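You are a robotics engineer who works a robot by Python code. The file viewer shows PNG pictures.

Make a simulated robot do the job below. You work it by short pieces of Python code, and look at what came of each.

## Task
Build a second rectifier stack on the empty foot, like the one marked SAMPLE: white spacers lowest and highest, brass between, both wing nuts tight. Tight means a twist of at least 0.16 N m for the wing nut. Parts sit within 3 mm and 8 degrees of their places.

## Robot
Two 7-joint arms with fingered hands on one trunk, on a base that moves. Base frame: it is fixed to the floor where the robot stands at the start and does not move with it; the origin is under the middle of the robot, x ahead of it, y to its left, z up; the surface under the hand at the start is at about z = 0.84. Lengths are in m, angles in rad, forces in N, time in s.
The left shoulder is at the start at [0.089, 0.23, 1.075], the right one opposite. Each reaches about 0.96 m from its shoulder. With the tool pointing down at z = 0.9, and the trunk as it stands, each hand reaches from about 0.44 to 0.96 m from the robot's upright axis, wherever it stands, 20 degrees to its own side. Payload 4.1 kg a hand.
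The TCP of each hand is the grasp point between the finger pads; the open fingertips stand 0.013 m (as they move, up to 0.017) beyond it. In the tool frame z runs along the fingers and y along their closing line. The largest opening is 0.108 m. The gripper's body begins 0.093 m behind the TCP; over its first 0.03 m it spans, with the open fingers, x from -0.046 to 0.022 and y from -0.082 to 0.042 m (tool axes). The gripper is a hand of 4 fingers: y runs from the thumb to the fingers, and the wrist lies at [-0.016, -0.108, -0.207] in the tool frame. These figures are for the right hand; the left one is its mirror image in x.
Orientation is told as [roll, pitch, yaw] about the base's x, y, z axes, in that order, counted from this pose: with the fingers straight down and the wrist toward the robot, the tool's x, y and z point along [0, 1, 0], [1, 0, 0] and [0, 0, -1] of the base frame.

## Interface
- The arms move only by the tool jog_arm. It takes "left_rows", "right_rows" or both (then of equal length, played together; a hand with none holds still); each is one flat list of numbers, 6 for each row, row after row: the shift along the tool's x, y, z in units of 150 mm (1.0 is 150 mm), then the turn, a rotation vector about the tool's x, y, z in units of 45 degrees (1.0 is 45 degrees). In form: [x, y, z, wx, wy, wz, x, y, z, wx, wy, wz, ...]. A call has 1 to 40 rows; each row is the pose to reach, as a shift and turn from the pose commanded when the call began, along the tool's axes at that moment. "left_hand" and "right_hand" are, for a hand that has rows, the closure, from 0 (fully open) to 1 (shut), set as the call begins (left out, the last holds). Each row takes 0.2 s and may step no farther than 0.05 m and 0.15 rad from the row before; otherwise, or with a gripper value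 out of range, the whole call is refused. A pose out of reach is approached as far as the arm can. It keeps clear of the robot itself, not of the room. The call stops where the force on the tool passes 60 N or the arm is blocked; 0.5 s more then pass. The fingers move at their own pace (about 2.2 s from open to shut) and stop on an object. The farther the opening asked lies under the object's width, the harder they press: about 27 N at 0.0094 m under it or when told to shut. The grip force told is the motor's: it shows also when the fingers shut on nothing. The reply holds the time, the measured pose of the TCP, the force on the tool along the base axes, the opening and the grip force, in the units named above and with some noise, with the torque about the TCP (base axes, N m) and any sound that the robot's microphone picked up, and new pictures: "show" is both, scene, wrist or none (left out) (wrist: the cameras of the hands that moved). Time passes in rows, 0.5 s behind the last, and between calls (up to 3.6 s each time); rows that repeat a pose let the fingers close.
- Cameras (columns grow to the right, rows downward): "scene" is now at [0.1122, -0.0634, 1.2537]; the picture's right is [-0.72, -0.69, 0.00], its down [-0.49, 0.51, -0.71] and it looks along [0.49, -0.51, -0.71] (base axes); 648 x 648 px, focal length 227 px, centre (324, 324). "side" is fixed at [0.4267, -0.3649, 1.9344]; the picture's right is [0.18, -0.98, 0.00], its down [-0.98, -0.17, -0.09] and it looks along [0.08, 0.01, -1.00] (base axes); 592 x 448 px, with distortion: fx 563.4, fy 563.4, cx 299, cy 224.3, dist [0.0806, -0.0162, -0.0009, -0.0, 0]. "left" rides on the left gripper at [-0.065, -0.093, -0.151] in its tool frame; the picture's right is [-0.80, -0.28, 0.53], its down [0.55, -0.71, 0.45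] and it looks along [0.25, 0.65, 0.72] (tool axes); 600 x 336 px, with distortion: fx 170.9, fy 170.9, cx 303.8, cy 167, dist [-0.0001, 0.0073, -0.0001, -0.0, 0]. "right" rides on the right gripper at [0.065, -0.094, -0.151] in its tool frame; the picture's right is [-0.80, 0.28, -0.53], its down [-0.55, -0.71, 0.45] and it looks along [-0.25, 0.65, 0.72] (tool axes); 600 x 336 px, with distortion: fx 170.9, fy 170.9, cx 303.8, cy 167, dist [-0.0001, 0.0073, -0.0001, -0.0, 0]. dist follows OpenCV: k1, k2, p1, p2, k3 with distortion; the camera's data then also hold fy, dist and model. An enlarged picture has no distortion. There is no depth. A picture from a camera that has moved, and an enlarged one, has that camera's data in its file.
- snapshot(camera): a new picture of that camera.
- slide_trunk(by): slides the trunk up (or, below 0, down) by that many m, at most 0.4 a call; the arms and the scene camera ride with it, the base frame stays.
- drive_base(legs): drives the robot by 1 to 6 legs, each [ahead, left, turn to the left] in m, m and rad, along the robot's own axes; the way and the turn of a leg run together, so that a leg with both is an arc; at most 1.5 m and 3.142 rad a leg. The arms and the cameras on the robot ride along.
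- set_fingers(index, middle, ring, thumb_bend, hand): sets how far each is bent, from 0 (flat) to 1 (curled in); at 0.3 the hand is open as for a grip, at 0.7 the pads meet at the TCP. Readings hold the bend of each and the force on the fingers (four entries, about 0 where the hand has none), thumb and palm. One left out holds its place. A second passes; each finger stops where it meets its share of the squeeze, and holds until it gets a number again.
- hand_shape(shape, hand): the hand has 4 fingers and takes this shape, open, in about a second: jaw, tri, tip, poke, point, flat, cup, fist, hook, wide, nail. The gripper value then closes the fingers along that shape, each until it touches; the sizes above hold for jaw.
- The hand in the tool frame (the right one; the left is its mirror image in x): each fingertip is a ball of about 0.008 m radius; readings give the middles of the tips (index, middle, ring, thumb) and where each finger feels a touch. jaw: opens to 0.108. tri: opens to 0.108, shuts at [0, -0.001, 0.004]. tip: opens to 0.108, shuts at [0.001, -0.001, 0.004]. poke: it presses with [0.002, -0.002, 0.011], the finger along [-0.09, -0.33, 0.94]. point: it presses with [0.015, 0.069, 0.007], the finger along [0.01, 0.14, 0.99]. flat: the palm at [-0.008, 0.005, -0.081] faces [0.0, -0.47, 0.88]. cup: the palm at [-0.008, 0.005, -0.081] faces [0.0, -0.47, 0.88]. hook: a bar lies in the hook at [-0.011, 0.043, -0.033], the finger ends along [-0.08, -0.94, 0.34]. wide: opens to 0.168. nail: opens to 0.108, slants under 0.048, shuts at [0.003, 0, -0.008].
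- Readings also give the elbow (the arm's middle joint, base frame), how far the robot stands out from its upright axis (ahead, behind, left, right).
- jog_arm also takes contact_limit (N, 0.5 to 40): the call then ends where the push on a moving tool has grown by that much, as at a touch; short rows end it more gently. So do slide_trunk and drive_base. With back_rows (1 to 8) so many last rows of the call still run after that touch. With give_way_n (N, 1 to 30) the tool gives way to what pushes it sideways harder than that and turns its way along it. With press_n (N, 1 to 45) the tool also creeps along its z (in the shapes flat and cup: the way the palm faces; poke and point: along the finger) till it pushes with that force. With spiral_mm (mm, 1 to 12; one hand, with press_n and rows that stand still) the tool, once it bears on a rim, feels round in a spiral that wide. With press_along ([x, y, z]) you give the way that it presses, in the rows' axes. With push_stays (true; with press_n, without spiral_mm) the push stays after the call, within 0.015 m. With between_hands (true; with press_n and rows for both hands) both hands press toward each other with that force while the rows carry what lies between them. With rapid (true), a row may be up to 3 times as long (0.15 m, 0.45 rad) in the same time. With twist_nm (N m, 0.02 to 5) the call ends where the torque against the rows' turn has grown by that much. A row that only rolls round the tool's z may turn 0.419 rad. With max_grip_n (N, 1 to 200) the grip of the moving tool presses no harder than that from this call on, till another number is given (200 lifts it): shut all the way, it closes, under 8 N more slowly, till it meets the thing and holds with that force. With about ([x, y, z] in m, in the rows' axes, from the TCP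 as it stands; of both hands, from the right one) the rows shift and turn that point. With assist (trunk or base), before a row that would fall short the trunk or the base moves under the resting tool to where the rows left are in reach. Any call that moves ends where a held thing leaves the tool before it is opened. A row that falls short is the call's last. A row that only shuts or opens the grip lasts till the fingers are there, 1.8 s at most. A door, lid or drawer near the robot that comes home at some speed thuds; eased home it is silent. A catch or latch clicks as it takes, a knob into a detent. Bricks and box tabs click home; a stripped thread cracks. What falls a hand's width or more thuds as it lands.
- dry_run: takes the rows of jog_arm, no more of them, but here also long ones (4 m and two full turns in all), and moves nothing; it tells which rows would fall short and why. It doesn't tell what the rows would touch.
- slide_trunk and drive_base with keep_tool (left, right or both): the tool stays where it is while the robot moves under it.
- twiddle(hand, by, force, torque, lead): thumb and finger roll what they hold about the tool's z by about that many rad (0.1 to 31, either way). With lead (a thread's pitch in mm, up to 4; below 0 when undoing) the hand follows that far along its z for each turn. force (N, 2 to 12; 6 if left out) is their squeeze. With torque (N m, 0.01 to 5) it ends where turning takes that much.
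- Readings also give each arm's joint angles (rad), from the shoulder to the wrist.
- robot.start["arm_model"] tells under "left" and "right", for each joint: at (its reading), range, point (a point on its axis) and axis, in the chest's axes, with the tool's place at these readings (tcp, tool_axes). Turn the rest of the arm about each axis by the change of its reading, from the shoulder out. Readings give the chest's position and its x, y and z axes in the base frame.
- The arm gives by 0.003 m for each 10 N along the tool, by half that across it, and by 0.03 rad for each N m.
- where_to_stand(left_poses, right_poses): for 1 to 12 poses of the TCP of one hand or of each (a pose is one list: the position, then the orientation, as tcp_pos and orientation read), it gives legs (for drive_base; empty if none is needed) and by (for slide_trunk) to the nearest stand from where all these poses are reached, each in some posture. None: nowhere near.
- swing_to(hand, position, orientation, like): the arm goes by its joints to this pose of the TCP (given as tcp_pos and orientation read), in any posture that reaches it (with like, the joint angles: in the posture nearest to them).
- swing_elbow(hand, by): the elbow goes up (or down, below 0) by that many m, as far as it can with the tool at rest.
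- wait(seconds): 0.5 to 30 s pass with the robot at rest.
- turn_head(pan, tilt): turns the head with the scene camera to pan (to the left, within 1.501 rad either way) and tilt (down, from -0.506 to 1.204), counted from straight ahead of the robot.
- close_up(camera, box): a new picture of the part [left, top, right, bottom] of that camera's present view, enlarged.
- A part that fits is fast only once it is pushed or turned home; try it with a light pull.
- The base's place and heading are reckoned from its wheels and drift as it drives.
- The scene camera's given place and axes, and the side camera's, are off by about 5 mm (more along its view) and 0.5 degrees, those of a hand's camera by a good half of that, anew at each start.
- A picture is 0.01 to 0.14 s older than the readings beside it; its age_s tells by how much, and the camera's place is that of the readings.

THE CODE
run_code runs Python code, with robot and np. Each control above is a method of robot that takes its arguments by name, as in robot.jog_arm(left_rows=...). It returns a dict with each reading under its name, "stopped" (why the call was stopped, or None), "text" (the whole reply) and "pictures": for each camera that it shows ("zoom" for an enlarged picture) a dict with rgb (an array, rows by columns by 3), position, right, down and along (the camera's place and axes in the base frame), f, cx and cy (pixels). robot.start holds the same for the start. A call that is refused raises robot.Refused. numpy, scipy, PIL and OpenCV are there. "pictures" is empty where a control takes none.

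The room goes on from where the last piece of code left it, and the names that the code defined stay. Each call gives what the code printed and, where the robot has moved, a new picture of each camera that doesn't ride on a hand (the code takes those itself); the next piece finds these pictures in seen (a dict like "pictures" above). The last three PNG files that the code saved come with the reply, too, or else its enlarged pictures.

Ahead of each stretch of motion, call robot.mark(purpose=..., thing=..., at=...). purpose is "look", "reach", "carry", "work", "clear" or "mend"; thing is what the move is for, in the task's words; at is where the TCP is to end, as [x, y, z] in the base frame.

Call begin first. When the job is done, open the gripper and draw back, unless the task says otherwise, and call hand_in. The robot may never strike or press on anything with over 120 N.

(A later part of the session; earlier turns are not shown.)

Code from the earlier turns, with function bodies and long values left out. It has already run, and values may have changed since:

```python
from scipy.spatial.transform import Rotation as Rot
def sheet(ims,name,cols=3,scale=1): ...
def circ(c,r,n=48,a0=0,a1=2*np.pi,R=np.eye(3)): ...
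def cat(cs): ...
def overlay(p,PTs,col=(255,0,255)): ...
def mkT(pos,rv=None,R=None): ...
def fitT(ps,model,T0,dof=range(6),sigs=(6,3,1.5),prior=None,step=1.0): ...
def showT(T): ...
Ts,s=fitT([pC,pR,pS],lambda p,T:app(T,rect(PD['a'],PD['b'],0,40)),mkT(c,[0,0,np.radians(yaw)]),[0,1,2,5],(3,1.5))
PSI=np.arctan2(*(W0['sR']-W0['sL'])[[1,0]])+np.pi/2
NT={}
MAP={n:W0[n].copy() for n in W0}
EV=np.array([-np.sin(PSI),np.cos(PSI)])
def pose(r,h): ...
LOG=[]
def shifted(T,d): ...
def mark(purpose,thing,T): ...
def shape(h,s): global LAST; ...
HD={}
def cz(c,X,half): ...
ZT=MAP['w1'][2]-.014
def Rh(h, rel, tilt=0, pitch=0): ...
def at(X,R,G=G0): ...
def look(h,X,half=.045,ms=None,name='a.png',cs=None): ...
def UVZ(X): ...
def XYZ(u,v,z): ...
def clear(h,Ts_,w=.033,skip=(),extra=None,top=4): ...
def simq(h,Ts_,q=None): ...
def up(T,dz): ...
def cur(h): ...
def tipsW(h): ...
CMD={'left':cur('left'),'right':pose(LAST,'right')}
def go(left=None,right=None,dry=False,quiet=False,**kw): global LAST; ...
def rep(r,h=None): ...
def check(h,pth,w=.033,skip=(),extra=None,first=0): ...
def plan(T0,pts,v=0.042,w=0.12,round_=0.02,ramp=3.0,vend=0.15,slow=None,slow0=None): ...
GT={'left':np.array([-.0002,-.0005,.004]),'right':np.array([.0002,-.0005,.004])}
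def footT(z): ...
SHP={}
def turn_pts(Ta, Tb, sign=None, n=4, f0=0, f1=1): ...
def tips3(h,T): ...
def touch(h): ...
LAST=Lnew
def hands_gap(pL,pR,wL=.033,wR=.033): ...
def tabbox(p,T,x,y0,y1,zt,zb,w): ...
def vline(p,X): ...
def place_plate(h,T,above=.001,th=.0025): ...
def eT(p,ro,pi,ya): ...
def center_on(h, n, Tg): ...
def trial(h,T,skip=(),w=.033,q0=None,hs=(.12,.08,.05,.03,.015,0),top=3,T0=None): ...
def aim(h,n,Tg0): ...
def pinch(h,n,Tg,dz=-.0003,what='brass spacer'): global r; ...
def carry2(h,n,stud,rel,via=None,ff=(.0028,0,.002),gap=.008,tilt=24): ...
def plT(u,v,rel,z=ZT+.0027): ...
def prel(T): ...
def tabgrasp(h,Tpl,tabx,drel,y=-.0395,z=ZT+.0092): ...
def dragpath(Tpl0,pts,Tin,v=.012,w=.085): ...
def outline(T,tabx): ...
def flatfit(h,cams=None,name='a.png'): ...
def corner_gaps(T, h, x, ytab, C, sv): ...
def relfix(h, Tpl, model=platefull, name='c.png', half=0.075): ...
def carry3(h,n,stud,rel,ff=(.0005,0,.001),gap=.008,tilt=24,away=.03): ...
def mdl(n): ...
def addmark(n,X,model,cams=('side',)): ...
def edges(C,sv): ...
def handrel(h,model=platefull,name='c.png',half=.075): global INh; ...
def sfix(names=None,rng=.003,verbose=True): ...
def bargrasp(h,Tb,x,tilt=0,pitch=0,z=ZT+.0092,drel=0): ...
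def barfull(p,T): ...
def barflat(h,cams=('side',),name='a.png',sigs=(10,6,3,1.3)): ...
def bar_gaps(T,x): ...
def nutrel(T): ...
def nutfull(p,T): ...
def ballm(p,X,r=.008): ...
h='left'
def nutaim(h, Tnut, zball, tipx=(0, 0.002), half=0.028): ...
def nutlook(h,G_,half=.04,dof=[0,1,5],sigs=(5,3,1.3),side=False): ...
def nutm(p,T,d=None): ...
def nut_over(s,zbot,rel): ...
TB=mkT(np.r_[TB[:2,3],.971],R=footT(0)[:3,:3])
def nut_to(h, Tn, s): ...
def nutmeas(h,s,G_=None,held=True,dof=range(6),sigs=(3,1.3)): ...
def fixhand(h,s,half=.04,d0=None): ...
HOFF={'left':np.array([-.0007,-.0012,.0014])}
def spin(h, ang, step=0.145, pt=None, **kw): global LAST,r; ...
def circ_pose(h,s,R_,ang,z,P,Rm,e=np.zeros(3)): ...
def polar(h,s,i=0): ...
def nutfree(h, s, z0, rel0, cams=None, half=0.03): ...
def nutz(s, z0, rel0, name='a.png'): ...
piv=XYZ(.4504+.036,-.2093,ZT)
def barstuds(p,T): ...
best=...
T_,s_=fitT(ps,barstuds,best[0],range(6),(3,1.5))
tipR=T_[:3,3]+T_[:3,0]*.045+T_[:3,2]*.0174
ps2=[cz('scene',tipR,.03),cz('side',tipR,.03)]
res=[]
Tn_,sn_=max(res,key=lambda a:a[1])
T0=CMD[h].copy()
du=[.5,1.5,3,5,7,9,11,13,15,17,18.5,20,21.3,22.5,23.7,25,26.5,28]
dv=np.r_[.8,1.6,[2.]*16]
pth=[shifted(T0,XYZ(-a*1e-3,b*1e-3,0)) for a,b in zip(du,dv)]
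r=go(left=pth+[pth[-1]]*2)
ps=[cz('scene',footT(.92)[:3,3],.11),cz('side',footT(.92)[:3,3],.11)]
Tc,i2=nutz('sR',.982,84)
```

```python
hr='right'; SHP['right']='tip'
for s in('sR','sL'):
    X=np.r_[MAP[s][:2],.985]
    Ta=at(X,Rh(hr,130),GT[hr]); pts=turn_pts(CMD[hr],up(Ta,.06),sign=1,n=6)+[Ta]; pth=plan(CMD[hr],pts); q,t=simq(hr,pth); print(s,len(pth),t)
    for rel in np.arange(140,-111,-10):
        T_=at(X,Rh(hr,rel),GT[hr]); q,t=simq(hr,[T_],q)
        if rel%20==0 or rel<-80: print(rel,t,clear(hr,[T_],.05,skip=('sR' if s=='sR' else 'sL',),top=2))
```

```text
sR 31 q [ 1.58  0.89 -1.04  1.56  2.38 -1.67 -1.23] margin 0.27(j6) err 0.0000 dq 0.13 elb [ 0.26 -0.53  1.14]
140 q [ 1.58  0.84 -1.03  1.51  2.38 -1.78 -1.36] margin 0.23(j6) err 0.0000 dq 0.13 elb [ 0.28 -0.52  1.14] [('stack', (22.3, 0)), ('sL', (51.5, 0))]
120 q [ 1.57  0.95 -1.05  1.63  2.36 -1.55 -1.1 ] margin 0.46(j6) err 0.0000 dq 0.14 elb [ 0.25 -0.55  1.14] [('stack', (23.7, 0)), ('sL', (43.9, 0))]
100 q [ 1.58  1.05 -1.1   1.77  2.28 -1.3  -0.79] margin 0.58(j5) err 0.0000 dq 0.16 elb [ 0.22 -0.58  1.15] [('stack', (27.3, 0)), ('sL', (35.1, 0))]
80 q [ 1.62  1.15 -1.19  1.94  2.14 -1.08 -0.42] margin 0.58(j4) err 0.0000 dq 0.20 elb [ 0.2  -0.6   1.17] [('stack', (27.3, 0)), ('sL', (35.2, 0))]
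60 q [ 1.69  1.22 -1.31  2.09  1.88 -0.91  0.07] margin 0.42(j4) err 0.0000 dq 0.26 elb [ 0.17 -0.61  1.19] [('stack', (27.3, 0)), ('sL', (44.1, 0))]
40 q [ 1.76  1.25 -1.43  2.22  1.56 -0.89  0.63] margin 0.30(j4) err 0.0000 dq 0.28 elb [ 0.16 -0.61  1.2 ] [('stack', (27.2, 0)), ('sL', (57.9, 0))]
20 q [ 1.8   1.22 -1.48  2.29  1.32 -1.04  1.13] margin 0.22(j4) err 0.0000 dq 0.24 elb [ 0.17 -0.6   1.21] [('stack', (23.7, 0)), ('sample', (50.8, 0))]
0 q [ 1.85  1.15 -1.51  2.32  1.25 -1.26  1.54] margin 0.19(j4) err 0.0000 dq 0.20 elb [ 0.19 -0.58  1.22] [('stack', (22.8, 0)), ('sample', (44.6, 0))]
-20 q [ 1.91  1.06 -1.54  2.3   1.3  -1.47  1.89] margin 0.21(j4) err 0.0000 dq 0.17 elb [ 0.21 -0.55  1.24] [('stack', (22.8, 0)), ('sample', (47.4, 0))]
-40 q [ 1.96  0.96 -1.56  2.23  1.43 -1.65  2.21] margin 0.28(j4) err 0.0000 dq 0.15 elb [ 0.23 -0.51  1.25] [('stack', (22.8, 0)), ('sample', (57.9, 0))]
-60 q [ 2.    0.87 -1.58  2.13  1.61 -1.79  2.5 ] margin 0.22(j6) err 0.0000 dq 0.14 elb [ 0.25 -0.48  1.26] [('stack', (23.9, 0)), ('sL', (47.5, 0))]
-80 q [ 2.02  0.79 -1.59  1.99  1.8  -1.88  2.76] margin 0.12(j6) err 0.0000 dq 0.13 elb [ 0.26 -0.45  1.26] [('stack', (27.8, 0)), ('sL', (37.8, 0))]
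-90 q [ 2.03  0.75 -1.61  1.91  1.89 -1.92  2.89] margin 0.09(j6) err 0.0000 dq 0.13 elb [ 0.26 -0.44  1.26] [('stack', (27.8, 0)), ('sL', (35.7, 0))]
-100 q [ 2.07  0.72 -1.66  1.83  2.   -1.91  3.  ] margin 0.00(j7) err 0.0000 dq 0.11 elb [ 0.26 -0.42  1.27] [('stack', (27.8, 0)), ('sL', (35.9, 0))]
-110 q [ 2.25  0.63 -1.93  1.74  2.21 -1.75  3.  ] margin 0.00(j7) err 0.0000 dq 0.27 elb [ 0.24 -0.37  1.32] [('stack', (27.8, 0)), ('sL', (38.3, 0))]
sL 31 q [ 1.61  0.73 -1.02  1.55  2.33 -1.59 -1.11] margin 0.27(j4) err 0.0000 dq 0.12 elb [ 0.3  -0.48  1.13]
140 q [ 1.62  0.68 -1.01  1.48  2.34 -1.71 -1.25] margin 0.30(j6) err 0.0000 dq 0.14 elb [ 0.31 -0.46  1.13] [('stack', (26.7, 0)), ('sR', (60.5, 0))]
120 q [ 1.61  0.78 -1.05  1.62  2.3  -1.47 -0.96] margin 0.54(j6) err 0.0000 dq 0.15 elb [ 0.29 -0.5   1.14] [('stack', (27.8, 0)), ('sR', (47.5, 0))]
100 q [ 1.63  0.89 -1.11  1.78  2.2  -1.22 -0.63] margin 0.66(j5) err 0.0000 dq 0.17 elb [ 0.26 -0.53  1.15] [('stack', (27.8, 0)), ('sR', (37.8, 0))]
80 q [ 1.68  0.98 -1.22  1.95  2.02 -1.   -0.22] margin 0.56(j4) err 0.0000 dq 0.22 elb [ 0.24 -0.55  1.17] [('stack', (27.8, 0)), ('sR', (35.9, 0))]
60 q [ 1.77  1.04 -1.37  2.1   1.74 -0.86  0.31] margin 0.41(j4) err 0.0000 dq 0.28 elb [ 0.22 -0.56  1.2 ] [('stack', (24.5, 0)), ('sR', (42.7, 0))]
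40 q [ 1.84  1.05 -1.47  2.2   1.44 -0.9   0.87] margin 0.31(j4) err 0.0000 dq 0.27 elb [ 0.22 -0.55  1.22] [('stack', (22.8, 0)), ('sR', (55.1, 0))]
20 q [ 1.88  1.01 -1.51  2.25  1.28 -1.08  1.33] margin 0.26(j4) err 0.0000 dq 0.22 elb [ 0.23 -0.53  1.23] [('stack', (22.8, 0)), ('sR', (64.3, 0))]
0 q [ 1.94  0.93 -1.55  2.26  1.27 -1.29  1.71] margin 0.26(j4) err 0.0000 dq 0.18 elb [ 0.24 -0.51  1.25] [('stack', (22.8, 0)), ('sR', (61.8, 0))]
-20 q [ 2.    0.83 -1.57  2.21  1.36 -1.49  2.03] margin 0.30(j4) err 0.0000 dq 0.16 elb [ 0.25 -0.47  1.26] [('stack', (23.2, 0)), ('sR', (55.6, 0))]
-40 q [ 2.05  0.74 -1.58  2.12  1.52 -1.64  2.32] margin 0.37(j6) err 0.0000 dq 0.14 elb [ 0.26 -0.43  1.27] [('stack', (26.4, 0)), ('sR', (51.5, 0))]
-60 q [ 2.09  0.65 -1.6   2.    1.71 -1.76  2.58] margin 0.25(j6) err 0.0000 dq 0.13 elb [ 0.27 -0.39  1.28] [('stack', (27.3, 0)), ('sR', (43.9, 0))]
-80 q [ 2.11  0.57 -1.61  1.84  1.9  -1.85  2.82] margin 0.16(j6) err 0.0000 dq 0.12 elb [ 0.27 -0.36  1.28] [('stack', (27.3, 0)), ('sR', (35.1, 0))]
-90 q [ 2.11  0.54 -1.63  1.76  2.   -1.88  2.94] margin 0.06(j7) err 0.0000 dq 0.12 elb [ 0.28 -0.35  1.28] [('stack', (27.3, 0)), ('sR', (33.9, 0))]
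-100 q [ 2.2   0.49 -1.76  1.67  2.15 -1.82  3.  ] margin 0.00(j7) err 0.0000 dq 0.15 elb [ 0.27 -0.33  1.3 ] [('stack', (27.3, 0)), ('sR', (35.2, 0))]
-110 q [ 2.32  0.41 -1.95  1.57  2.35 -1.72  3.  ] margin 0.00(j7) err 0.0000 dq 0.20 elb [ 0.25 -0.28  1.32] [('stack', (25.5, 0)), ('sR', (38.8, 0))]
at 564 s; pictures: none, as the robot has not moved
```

```python
h='left'; rel1=nutrel(NT['n1'])+3
Tn1=at(np.r_[NT['n1'][:2,3],ZT+.0135],Rh(h,rel1),GT[h]); ThL=up(Tn1,.024); T0=CMD[h]
Ta=shifted(T0,XYZ(-.007,.006,.004)); Tb=shifted(T0,XYZ(-.008,.012,.05))
mid=turn_pts(Tb,up(Tn1,.07),sign=1,n=4); mid[0][2,3]=1.045; mid[1][2,3]=1.02; mid[2][2,3]=.98
pL=plan(T0,[Ta,Tb]+mid+[ThL],v=.04,w=.135,slow0=(.01,.006),slow=(.015,.012))
check(h,pL,.07,first=4); check(h,pL[-8:],.054)
ThR=at(np.r_[MAP['sR'][:2],1.012],Rh(hr,138),GT[hr]); T0r=CMD[hr]
pts=turn_pts(T0r,up(ThR,.03),sign=1,n=6)
for k,f in zip(range(5),(.03,.12,.3,.55,.82)): pts[k][:3,3]=T0r[:3,3]+f*(up(ThR,.03)-T0r)[:3,3]
pR=plan(T0r,pts+[ThR],v=.04,w=.14,slow=(.012,.012))
check(hr,pR,.05); print(len(pL),len(pR),hands_gap(pL,pR,.07,.06)); print(go(left=pL,right=pR,dry=True))
```

```text
left 26 q [ 1.81  0.43 -2.01  0.56 -1.39  1.78 -1.08] margin 0.19(j6) err 0.0000 dq 0.19 elb [0.39 0.1  1.15]
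    [('n1', (21.8, 42)), ('ribs', (24.0, 42)), ('table', (28.7, 42)), ('wall', (45.8, 41)), ('sL', (48.7, 3))]
left 8 q [ 1.8   0.43 -1.98  0.56 -1.42  1.79 -1.08] margin 0.18(j6) err 0.0000 dq 1.17 elb [0.39 0.1  1.15]
    [('n1', (16.3, 14)), ('ribs', (24.3, 14)), ('table', (28.7, 14)), ('wall', (45.8, 13)), ('door', (71.7, 13))]
right 28 q [ 1.65  0.86 -1.06  1.48  2.44 -1.78 -1.34] margin 0.20(j6) err 0.0000 dq 0.18 elb [ 0.27 -0.52  1.16]
    [('sR', (29.1, 54)), ('stack', (49.3, 54)), ('sL', (63.6, 54)), ('sample', (66.6, 54)), ('table', (137.4, 0))]
26 28 (158, 27)
right hand would fall short: row 24, 25, 26, 27, 28 (row 24: joint 5, 7 at its end (1 is at the shoulder); short by 0.004 m and 1.431 rad; another posture of the arm reaches the last pose; with assist the robot looks for a place from which the rows are in reach)
left fingertips at the last pose, as now bent (base frame): [[0.646, -0.207, 0.888], [0.619, -0.252, 0.943], [0.601, -0.249, 0.952], [0.608, -0.293, 0.889]]
right fingertips at the last pose, as now bent (base frame): [[0.293, -0.393, 1.011], [0.31, -0.385, 1.011], [0.34, -0.409, 1.076], [0.325, -0.437, 1.013]]
at 564 s; pictures: scene, side
```

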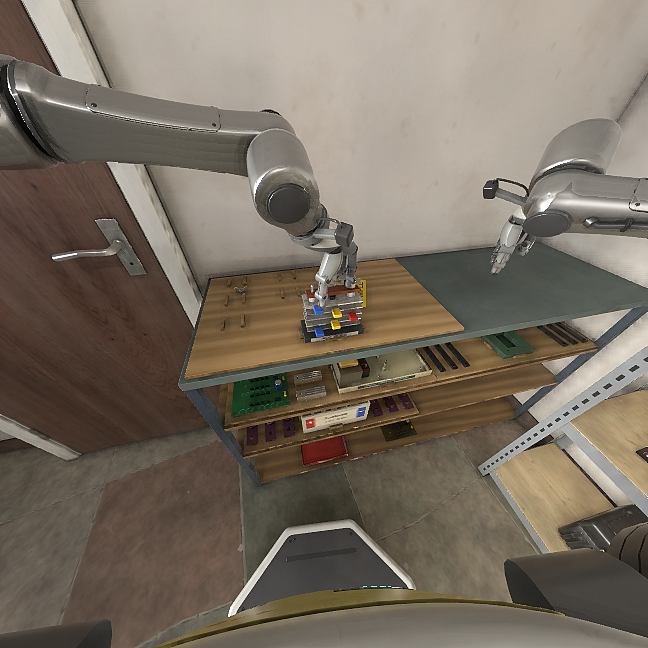

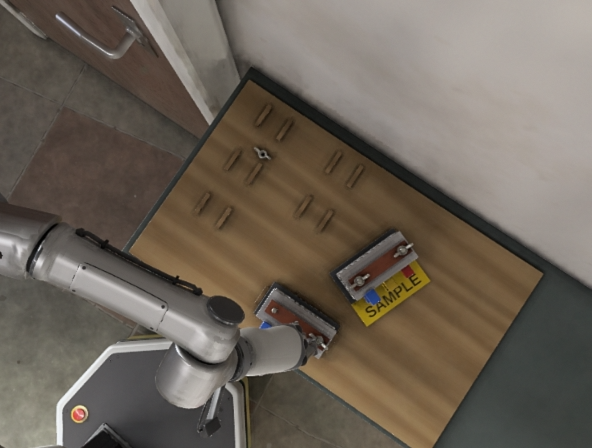

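```python
def torows(T0,Ts_):
    out=[]; prev=np.zeros(3); Ti=np.linalg.inv(T0)
    for T in Ts_:
        D=Ti@T; w=Rot.from_matrix(D[:3,:3]).as_rotvec(); a=np.linalg.norm(w)
        if a>1e-6:
            w2=w*(1-2*np.pi/a)
            if np.linalg.norm(w2-prev)<np.linalg.norm(w-prev): w=w2
        prev=w; out+=[float(x) for x in np.r_[D[:3,3]/.15,w/(np.pi/4)]]
    return out
print(robot.dry_run(right_rows=torows(CMD[hr],pR))['text'])
```

```text
every row is in reach
right fingertips at the last pose, as now bent (base frame): [[0.293, -0.393, 1.011], [0.31, -0.385, 1.011], [0.34, -0.409, 1.076], [0.325, -0.437, 1.013]]
at 564 s; pictures: scene, side
```

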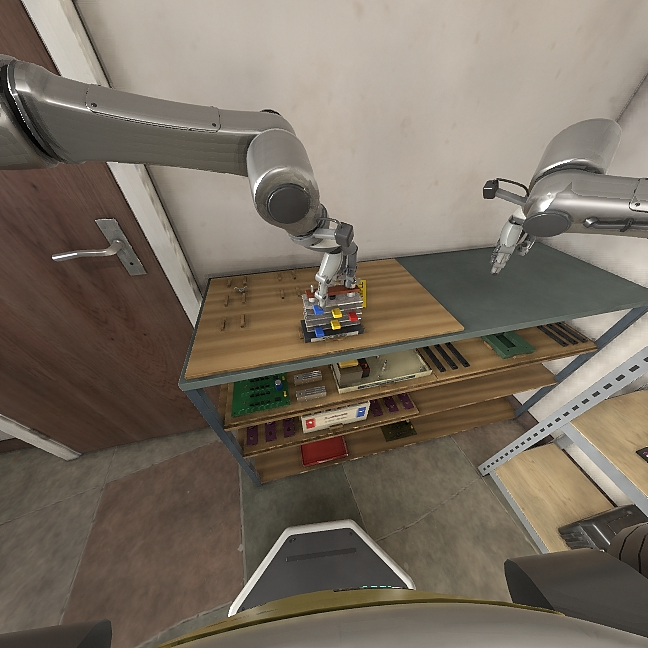

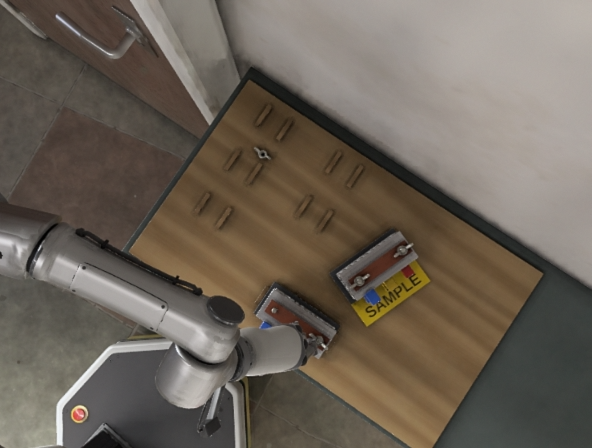

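```python
mark('reach','wing nut',ThR)
shape(hr,'tip')
r=go(left=pL,right=pR,left_hand=.5,right_hand=.82); print(r['stopped']); touch(hr); touch('left')
print([l for l in r['text'].split('\n') if any(w in l for w in('allow','sound','hear','thud'))])
sfix(['sL','sR','sS','sn1'])
ps=[cz('scene',footT(.97)[:3,3],.075),cz('side',footT(.97)[:3,3],.075),cz(hr,MAP['sR'],.05)]
sheet([overlay(p,[barstuds(p,TB),nutm(p,Tc)]) for p in ps],'a.png',3)
```

```text
right tip [0.31, 0.9, 0.95, 0.31] [[0.0017, 0.0605, 0.0038], [-0.01, -0.0042, -0.0461], [-0.0273, -0.0078, -0.0598], [-0.0071, -0.0613, 0.0023]] 0.1016
t 571.8 left [0.6288, -0.2505, 0.8921] [ 0.3 -0.2 68.6] F [0.3, -0.1, 0.2] M [0.05, -0.04, -0.01] w 0.0551 g 0.1 q [ 1.8   0.42 -2.    0.52 -1.4   1.79 -1.1 ]
   read-cmd mm [ 0.6 -0.5  0.7] mrad [6. 4. 6.]
t 571.8 right [0.3126, -0.412, 1.0165] [  0.    0.1 114. ] F [-0.4, -0.3, 0.3] M [-0.01, -0.02, 0.0] w 0.0213 g 0.2 q [ 1.64  0.84 -1.03  1.47  2.41 -1.79 -1.32]
   read-cmd mm [2.  1.  0.5] mrad [-1. -0. -7.]
None
touch-centre [None, None, None, None] [0.0, 0.1, 0.0, 0.1, 0.0, 0.0] [[1.0, 16.7, 3.6], [-9.3, -4.3, -51.0], [-26.2, -6.6, -60.5], [-1.0, -18.6, 3.5]]
touch-centre [None, None, None, None] [0.0, 0.1, 0.0, 0.0, 0.1, 0.1] [[0.1, 34.9, 4.0], [9.0, -4.0, -51.3], [26.3, -7.4, -58.8], [2.7, -35.2, 3.5]]
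["left joints allow a turn about the tool's z of: [2.094, -0.175]", "right joints allow a turn about the tool's z of: [4.887, -1.571]"]
scene [-1.7 -0.9  1.2 -0.2  1.4 -2. ] [('sL', np.float64(1.53)), ('sR', np.float64(1.33)), ('sn1', np.float64(1.31))] ['sL', 'sR', 'sn1']
at 572 s; pictures: scene, side, a.png
```

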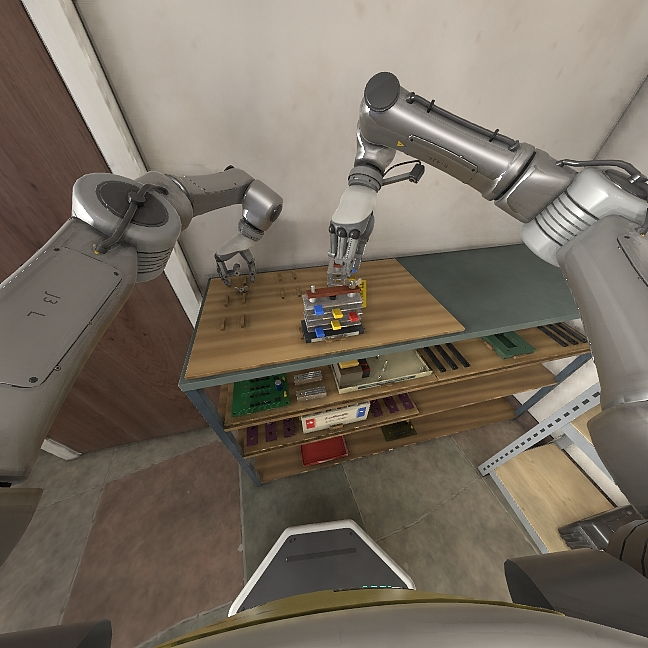

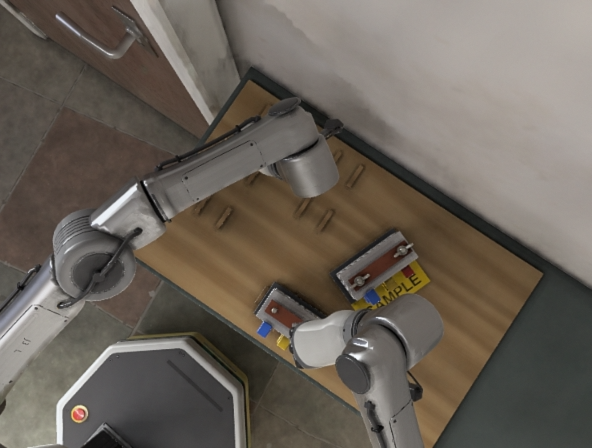

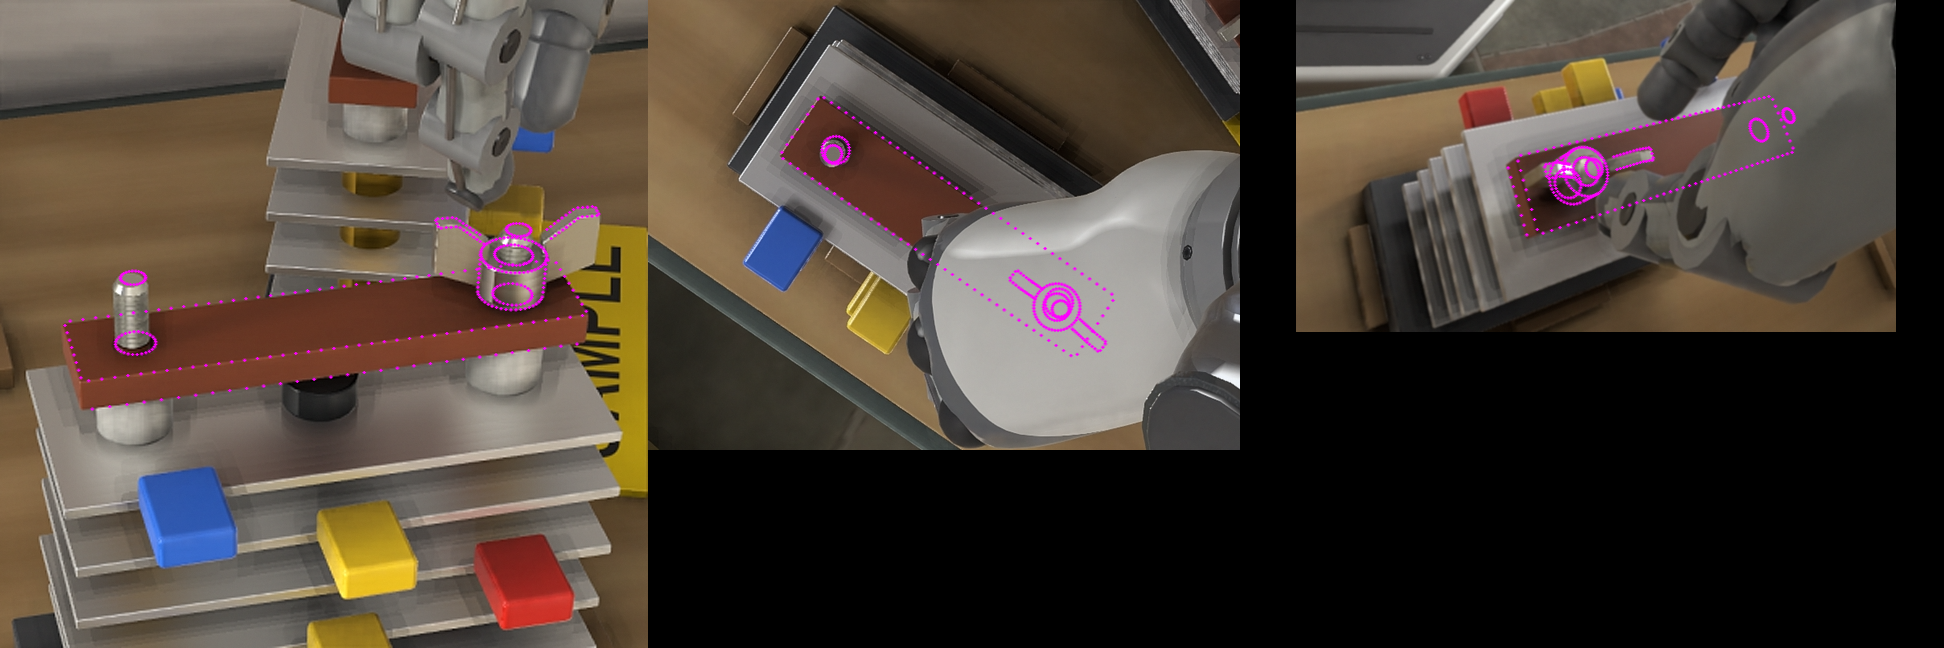

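```python
Tc,i2=nutz('sR',.982,84); HOFF[hr]=np.zeros(3); im=fixhand(hr,'sR'); sheet(i2+[im],'b.png',3)
def cage_mid(h): f=np.array(LAST[h+'_fingertips']); return (f[0]+f[3])/2
eR=(cur(hr)-CMD[hr])[:3,3]; print('true-cmd',np.round(eR*1e3,1))
PM=cage_mid(hr); print(PM)
def cage_pose(h,s,rel,z,e,PM): R=Rh(h,rel); return mkT(np.r_[MAP[s][:2],z]-R@PM-e,R=R)
Tg=cage_pose(hr,'sR',138,.9865,eR*[.7,.7,1],PM)
r=go(right=[up(Tg,z) for z in(.019,.013,.008,.004,.0015,0)],contact_limit=2); touch(hr)
im=fixhand(hr,'sR'); print(polar(hr,'sR',0),polar(hr,'sR',3),'true-cmd',np.round((cur(hr)-CMD[hr])[:3,3]*1e3,1))
look(hr,MAP['sR'],.035,lambda p:[nutm(p,Tc),ballm(p,tipsW(hr)[0]),ballm(p,tipsW(hr)[3])],cs=['scene',hr])
```

```text
hub top 0.9823 gap 1.29 rel 85.0 score 1.23 [ 0.3 -0.   0. ] 1.34
hand true-read [-0.1  0.3  0.2] [np.float64(1.07), np.float64(1.07), np.float64(1.07), np.float64(1.07), np.float64(1.07)]
true-cmd [1.9 1.3 0.7]
[ 0.     -0.0009  0.0036]
t 573.6 right [0.3101, -0.4123, 0.9894] [  0.    0.1 114. ] F [-0.9, 0.1, -0.7] M [-0.01, 0.02, -0.01] w 0.0213 g 0.0 q [ 1.6   0.86 -1.06  1.51  2.39 -1.75 -1.34]
   read-cmd mm [1.1 1.3 0.1] mrad [-1. -0. -7.]
touch-centre [None, None, None, None] [0.1, 0.1, 0.0, 0.1, 0.1, 0.0] [[1.0, 16.7, 3.6], [-9.3, -4.3, -51.0], [-26.2, -6.6, -60.5], [-1.0, -18.6, 3.5]]
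hand true-read [0.9 0.1 0.7] [np.float64(1.17), np.float64(1.17), np.float64(1.17), np.float64(1.17), np.float64(1.17)]
(np.float64(17.8), np.float64(138.2), np.float64(0.9865)) (np.float64(17.6), np.float64(-36.5), np.float64(0.9866)) true-cmd [2.  1.4 0.8]
at 574 s; pictures: scene, side, b.png, a.png
```

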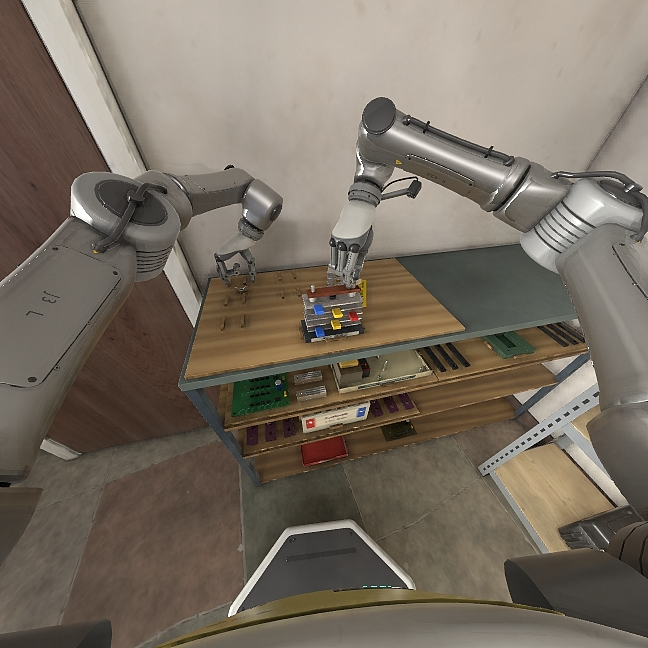

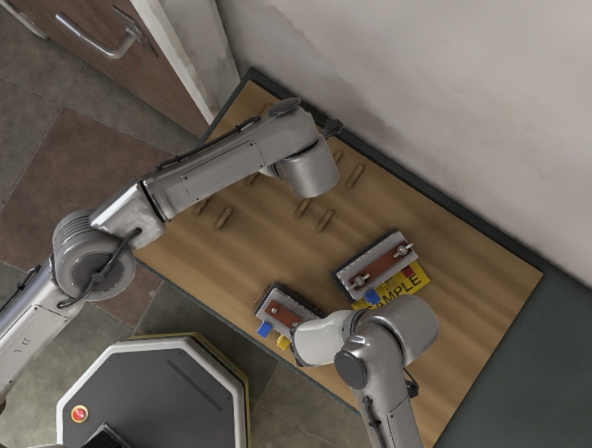

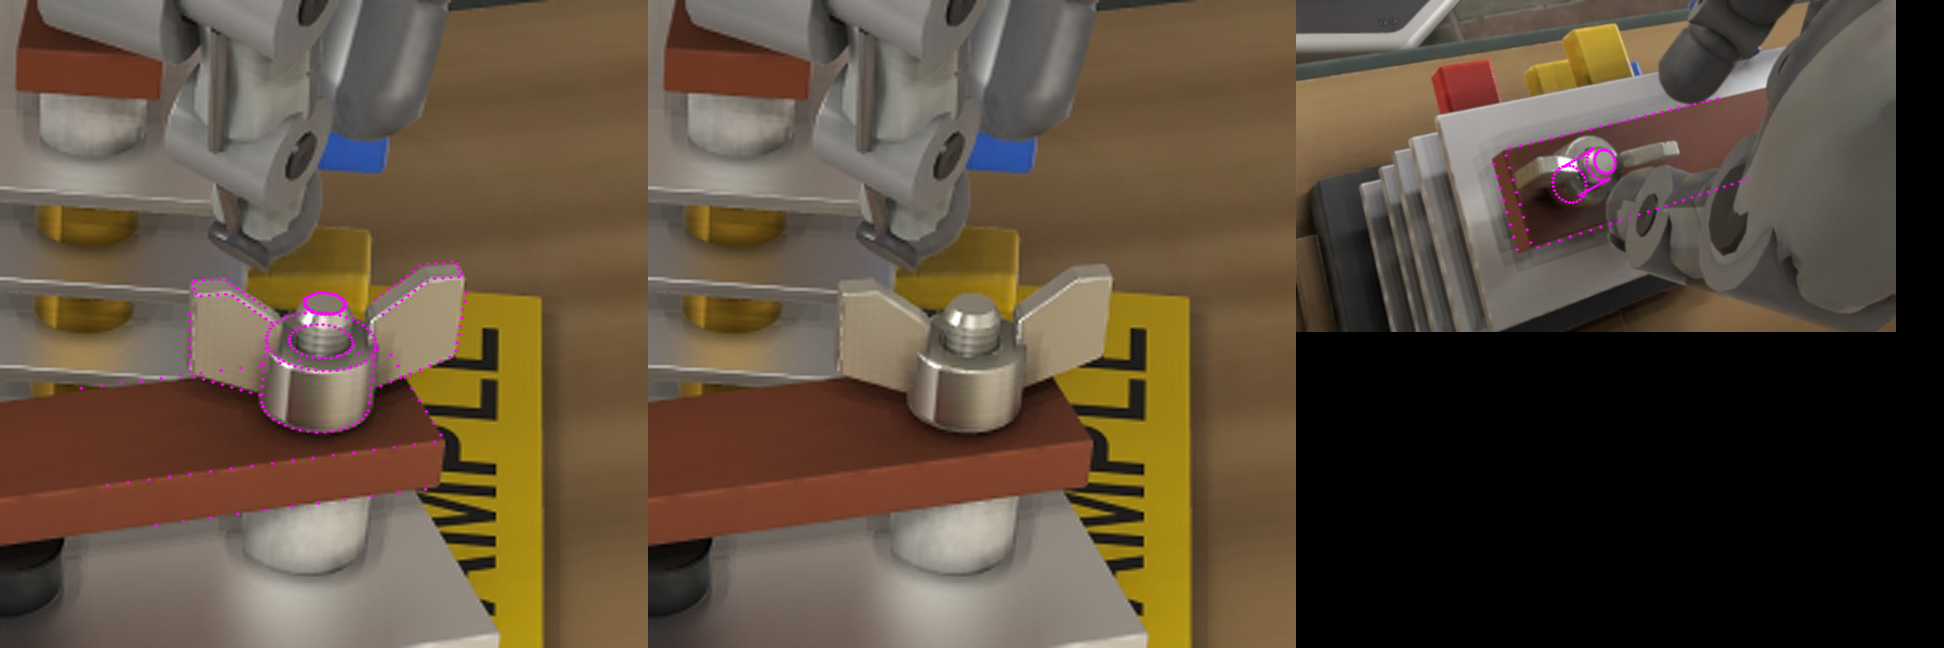

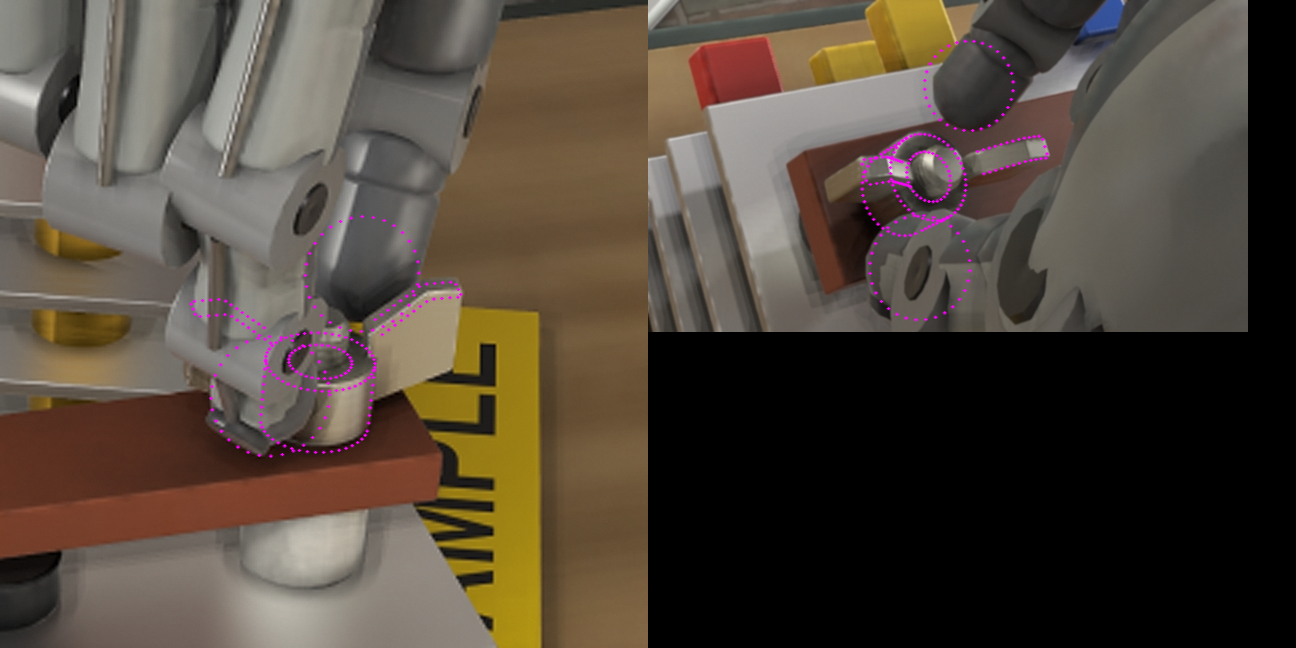

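```python
def hrel(h,T=None):
    T=cur(h) if T is None else T; a=np.degrees(np.arctan2(T[1,1],T[0,1])-PSI); return (a+130)%360-130
def roll(h,deg,step=.22,hold=0,pt=None,ramp=(.5,.85),end=(.75,.4),**kw):
    # roll about the tool's z through the point between the tips; + is clockwise from above
    global LAST,r
    ang=np.radians(deg); pt=PM if pt is None else pt
    n=max(len(ramp)+len(end),int(np.ceil(abs(ang)/step+len(ramp)+len(end)-sum(ramp)-sum(end)))); w=np.ones(n); w[:len(ramp)]=ramp; w[n-len(end):]=end
    th=np.r_[np.cumsum(w)/w.sum()*ang,[ang]*hold]
    rows=[float(x) for t in th for x in [0,0,0,0,0,t/(np.pi/4)]]
    r=robot.jog_arm(**{h+'_rows':rows},about=[float(x) for x in pt],**kw); LAST=r; LOG.append({k:v for k,v in r.items() if k!='pictures'}); HD.clear()
    if r['stopped'] or 'give_way_n' in kw or 'press_n' in kw: CMD[h]=pose(r,h)
    else: CMD[h]=CMD[h]@mkT(pt,[0,0,0])@mkT([0,0,0],[0,0,ang])@mkT(-pt,[0,0,0])
    rep(r,h); touch(h); print('   rel %.1f'%hrel(h),[l for l in r['text'].split('\n') if any(w in l for w in('sound','hear','thud','crack','click')) or l.startswith(h+'_mean')]); return r
mark('work','wing nut',CMD[hr])
r=roll(hr,208,hold=2,give_way_n=2,twist_nm=.14)
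im=fixhand(hr,'sR'); print(polar(hr,'sR',0),polar(hr,'sR',3))
Tc,i2=nutz('sR',.9817,hrel(hr)-30)
sheet(i2+[im],'b.png',3)
```

```text
t 575.3 right [0.3132, -0.4131, 0.9891] [ 0.2  0.7 68.8] F [0.8, -0.2, 0.3] M [0.01, 0.01, 0.1] w 0.0199 g 6.8 q [ 1.58  1.08 -1.11  1.83  2.22 -1.24 -0.64]
  STOPPED stopped in row 6 (right hand): the torque grew by the amount asked; the commanded pose is now the measured one
touch-centre [[-5.0, -1.7, -0.5], None, None, [4.7, 3.5, 1.3]] [4.7, 0.1, 0.0, 0.0, 6.3, 0.1] [[1.2, 13.9, 3.0], [-8.3, -3.9, -55.0], [-26.9, -7.3, -63.9], [0.6, -16.1, 2.5]]
   rel 92.4 []
hand true-read [-0.8  1.2 -0.2] [np.float64(0.88), np.float64(0.95), np.float64(0.88), np.float64(0.88), np.float64(0.95)]
(np.float64(16.0), np.float64(92.9), np.float64(0.9858)) (np.float64(14.0), np.float64(-85.8), np.float64(0.9866))
hub top 0.9822 gap 1.15 rel 63.1 score 1.16 [ 0.3 -0.1  0. ] 1.33
at 575 s; pictures: scene, side, b.png
```

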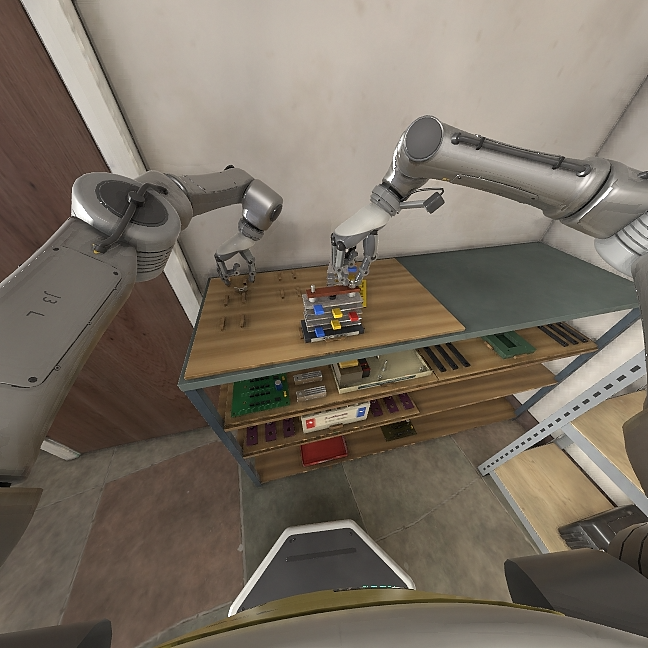

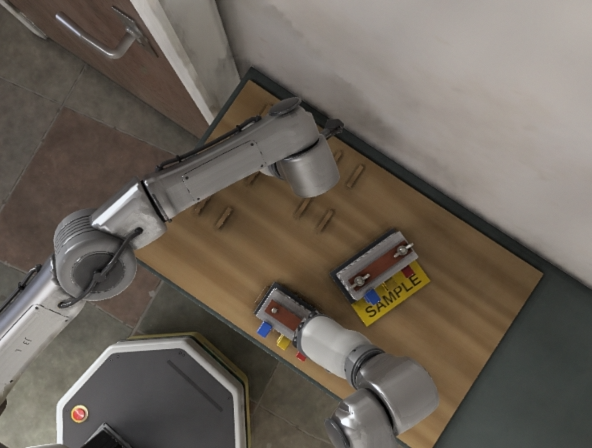

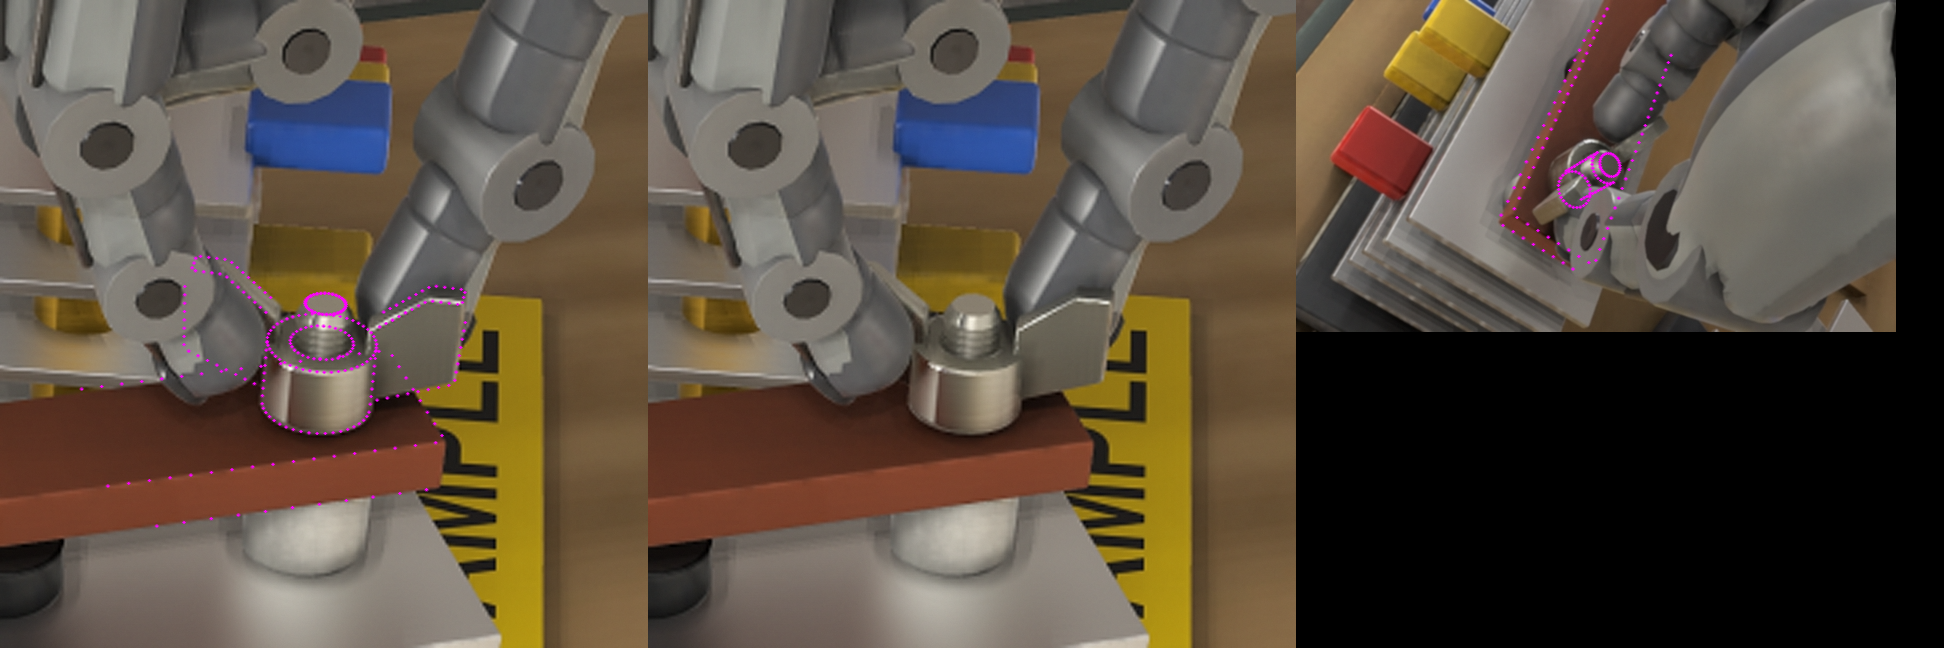

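```python
r0=robot.snapshot(camera='right'); print([k for k in r0]); 
print(r0['text'][:600])
def meantorque(h,n=8):
    o=[]
    for i in range(n):
        r_=robot.snapshot(camera=h)
        if h+'_torque' not in r_: return None
        o.append(r_[h+'_torque']+r_[h+'_force'])
    return np.round(np.mean(o,0),3),np.round(np.std(o,0),3)
print(meantorque(hr))
print(showT(Ts))
X=Ts[:3,3]; ps=[cz('scene',MAP['sS'],.03),cz('left',MAP['sS'],.04),cz('right',MAP['sR']+[0,0,-.012],.025)]
sheet(ps,'a.png',3)
```

```text
['stopped', 'text', 'taken', 'pictures']
taken
None
[  0.4531  -0.4952   0.95     0.       0.     -44.2294]
Traceback (most recent call last):
  File "code291", line 12, in <module>
    X=Ts[:3,3]; ps=[cz('scene',MAP['sS'],.03),cz('left',MAP['sS'],.04),cz('right',MAP['sR']+[0,0,-.012],.025)]
                                              ~~^^^^^^^^^^^^^^^^^^^^^^
  File "code42", line 36, in cz
    return withT(zoom(c,[u-w,v-h,u+w,v+h]),camT(b))
                 ~~~~^^^^^^^^^^^^^^^^^^^^^
  File "code2", line 3, in zoom
    r=robot.close_up(camera=cam,box=[float(b) for b in box]); p=r['pictures']['zoom']
Refused: 1235.665443319893 is not a number from 0 to 600
at 575 s; pictures: 3117_zoom.png
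```

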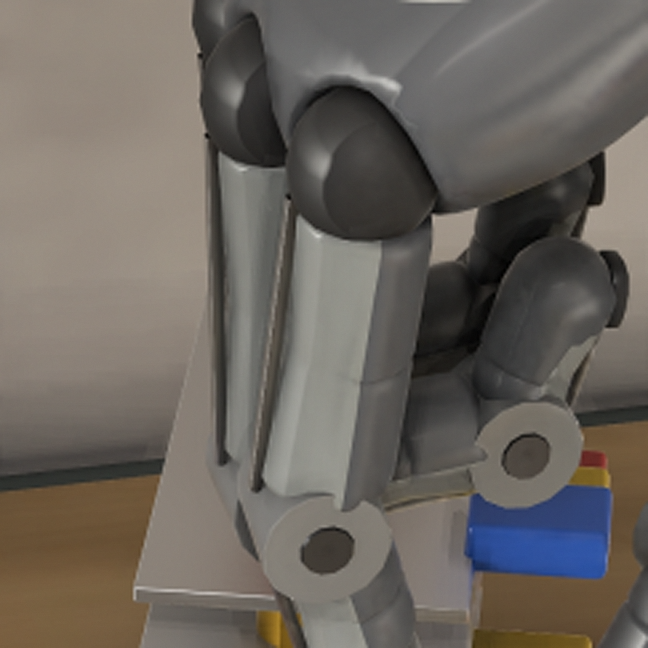

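```python
r=roll(hr,95,step=.06,hold=0,ramp=(.6,),end=(.6,),twist_nm=.13)
im=fixhand(hr,'sR'); print(polar(hr,'sR',0),polar(hr,'sR',3))
Tc,i2=nutz('sR',.9817,hrel(hr)-25)
sheet(i2+[im],'b.png',3)
```

```text
t 576.5 right [0.3128, -0.4132, 0.9896] [-0.2  0.7 63.8] F [0.5, 1.2, -0.3] M [0.02, -0.02, 0.13] w 0.0201 g 1.0 q [ 1.58  1.1  -1.12  1.87  2.17 -1.18 -0.55]
  STOPPED stopped in row 4 (right hand): the torque grew by the amount asked; the commanded pose is now the measured one
touch-centre [[-5.3, -3.4, 0.0], None, None, [6.4, 3.0, 0.2]] [4.7, 0.0, 0.0, 0.0, 4.2, 0.1] [[1.2, 16.0, 4.0], [-8.9, -4.4, -54.2], [-27.1, -8.2, -62.9], [-1.2, -17.7, 3.1]]
   rel 87.5 []
hand true-read [-0.9  1.2 -0. ] [np.float64(0.88), np.float64(0.98), np.float64(0.88), np.float64(0.88), np.float64(0.98)]
(np.float64(17.9), np.float64(89.8), np.float64(0.9854)) (np.float64(15.9), np.float64(-86.5), np.float64(0.9867))
hub top 0.9822 gap 1.19 rel 60.4 score 1.23 [ 0.2 -0.   0. ] 1.33
at 576 s; pictures: scene, side, b.png
```

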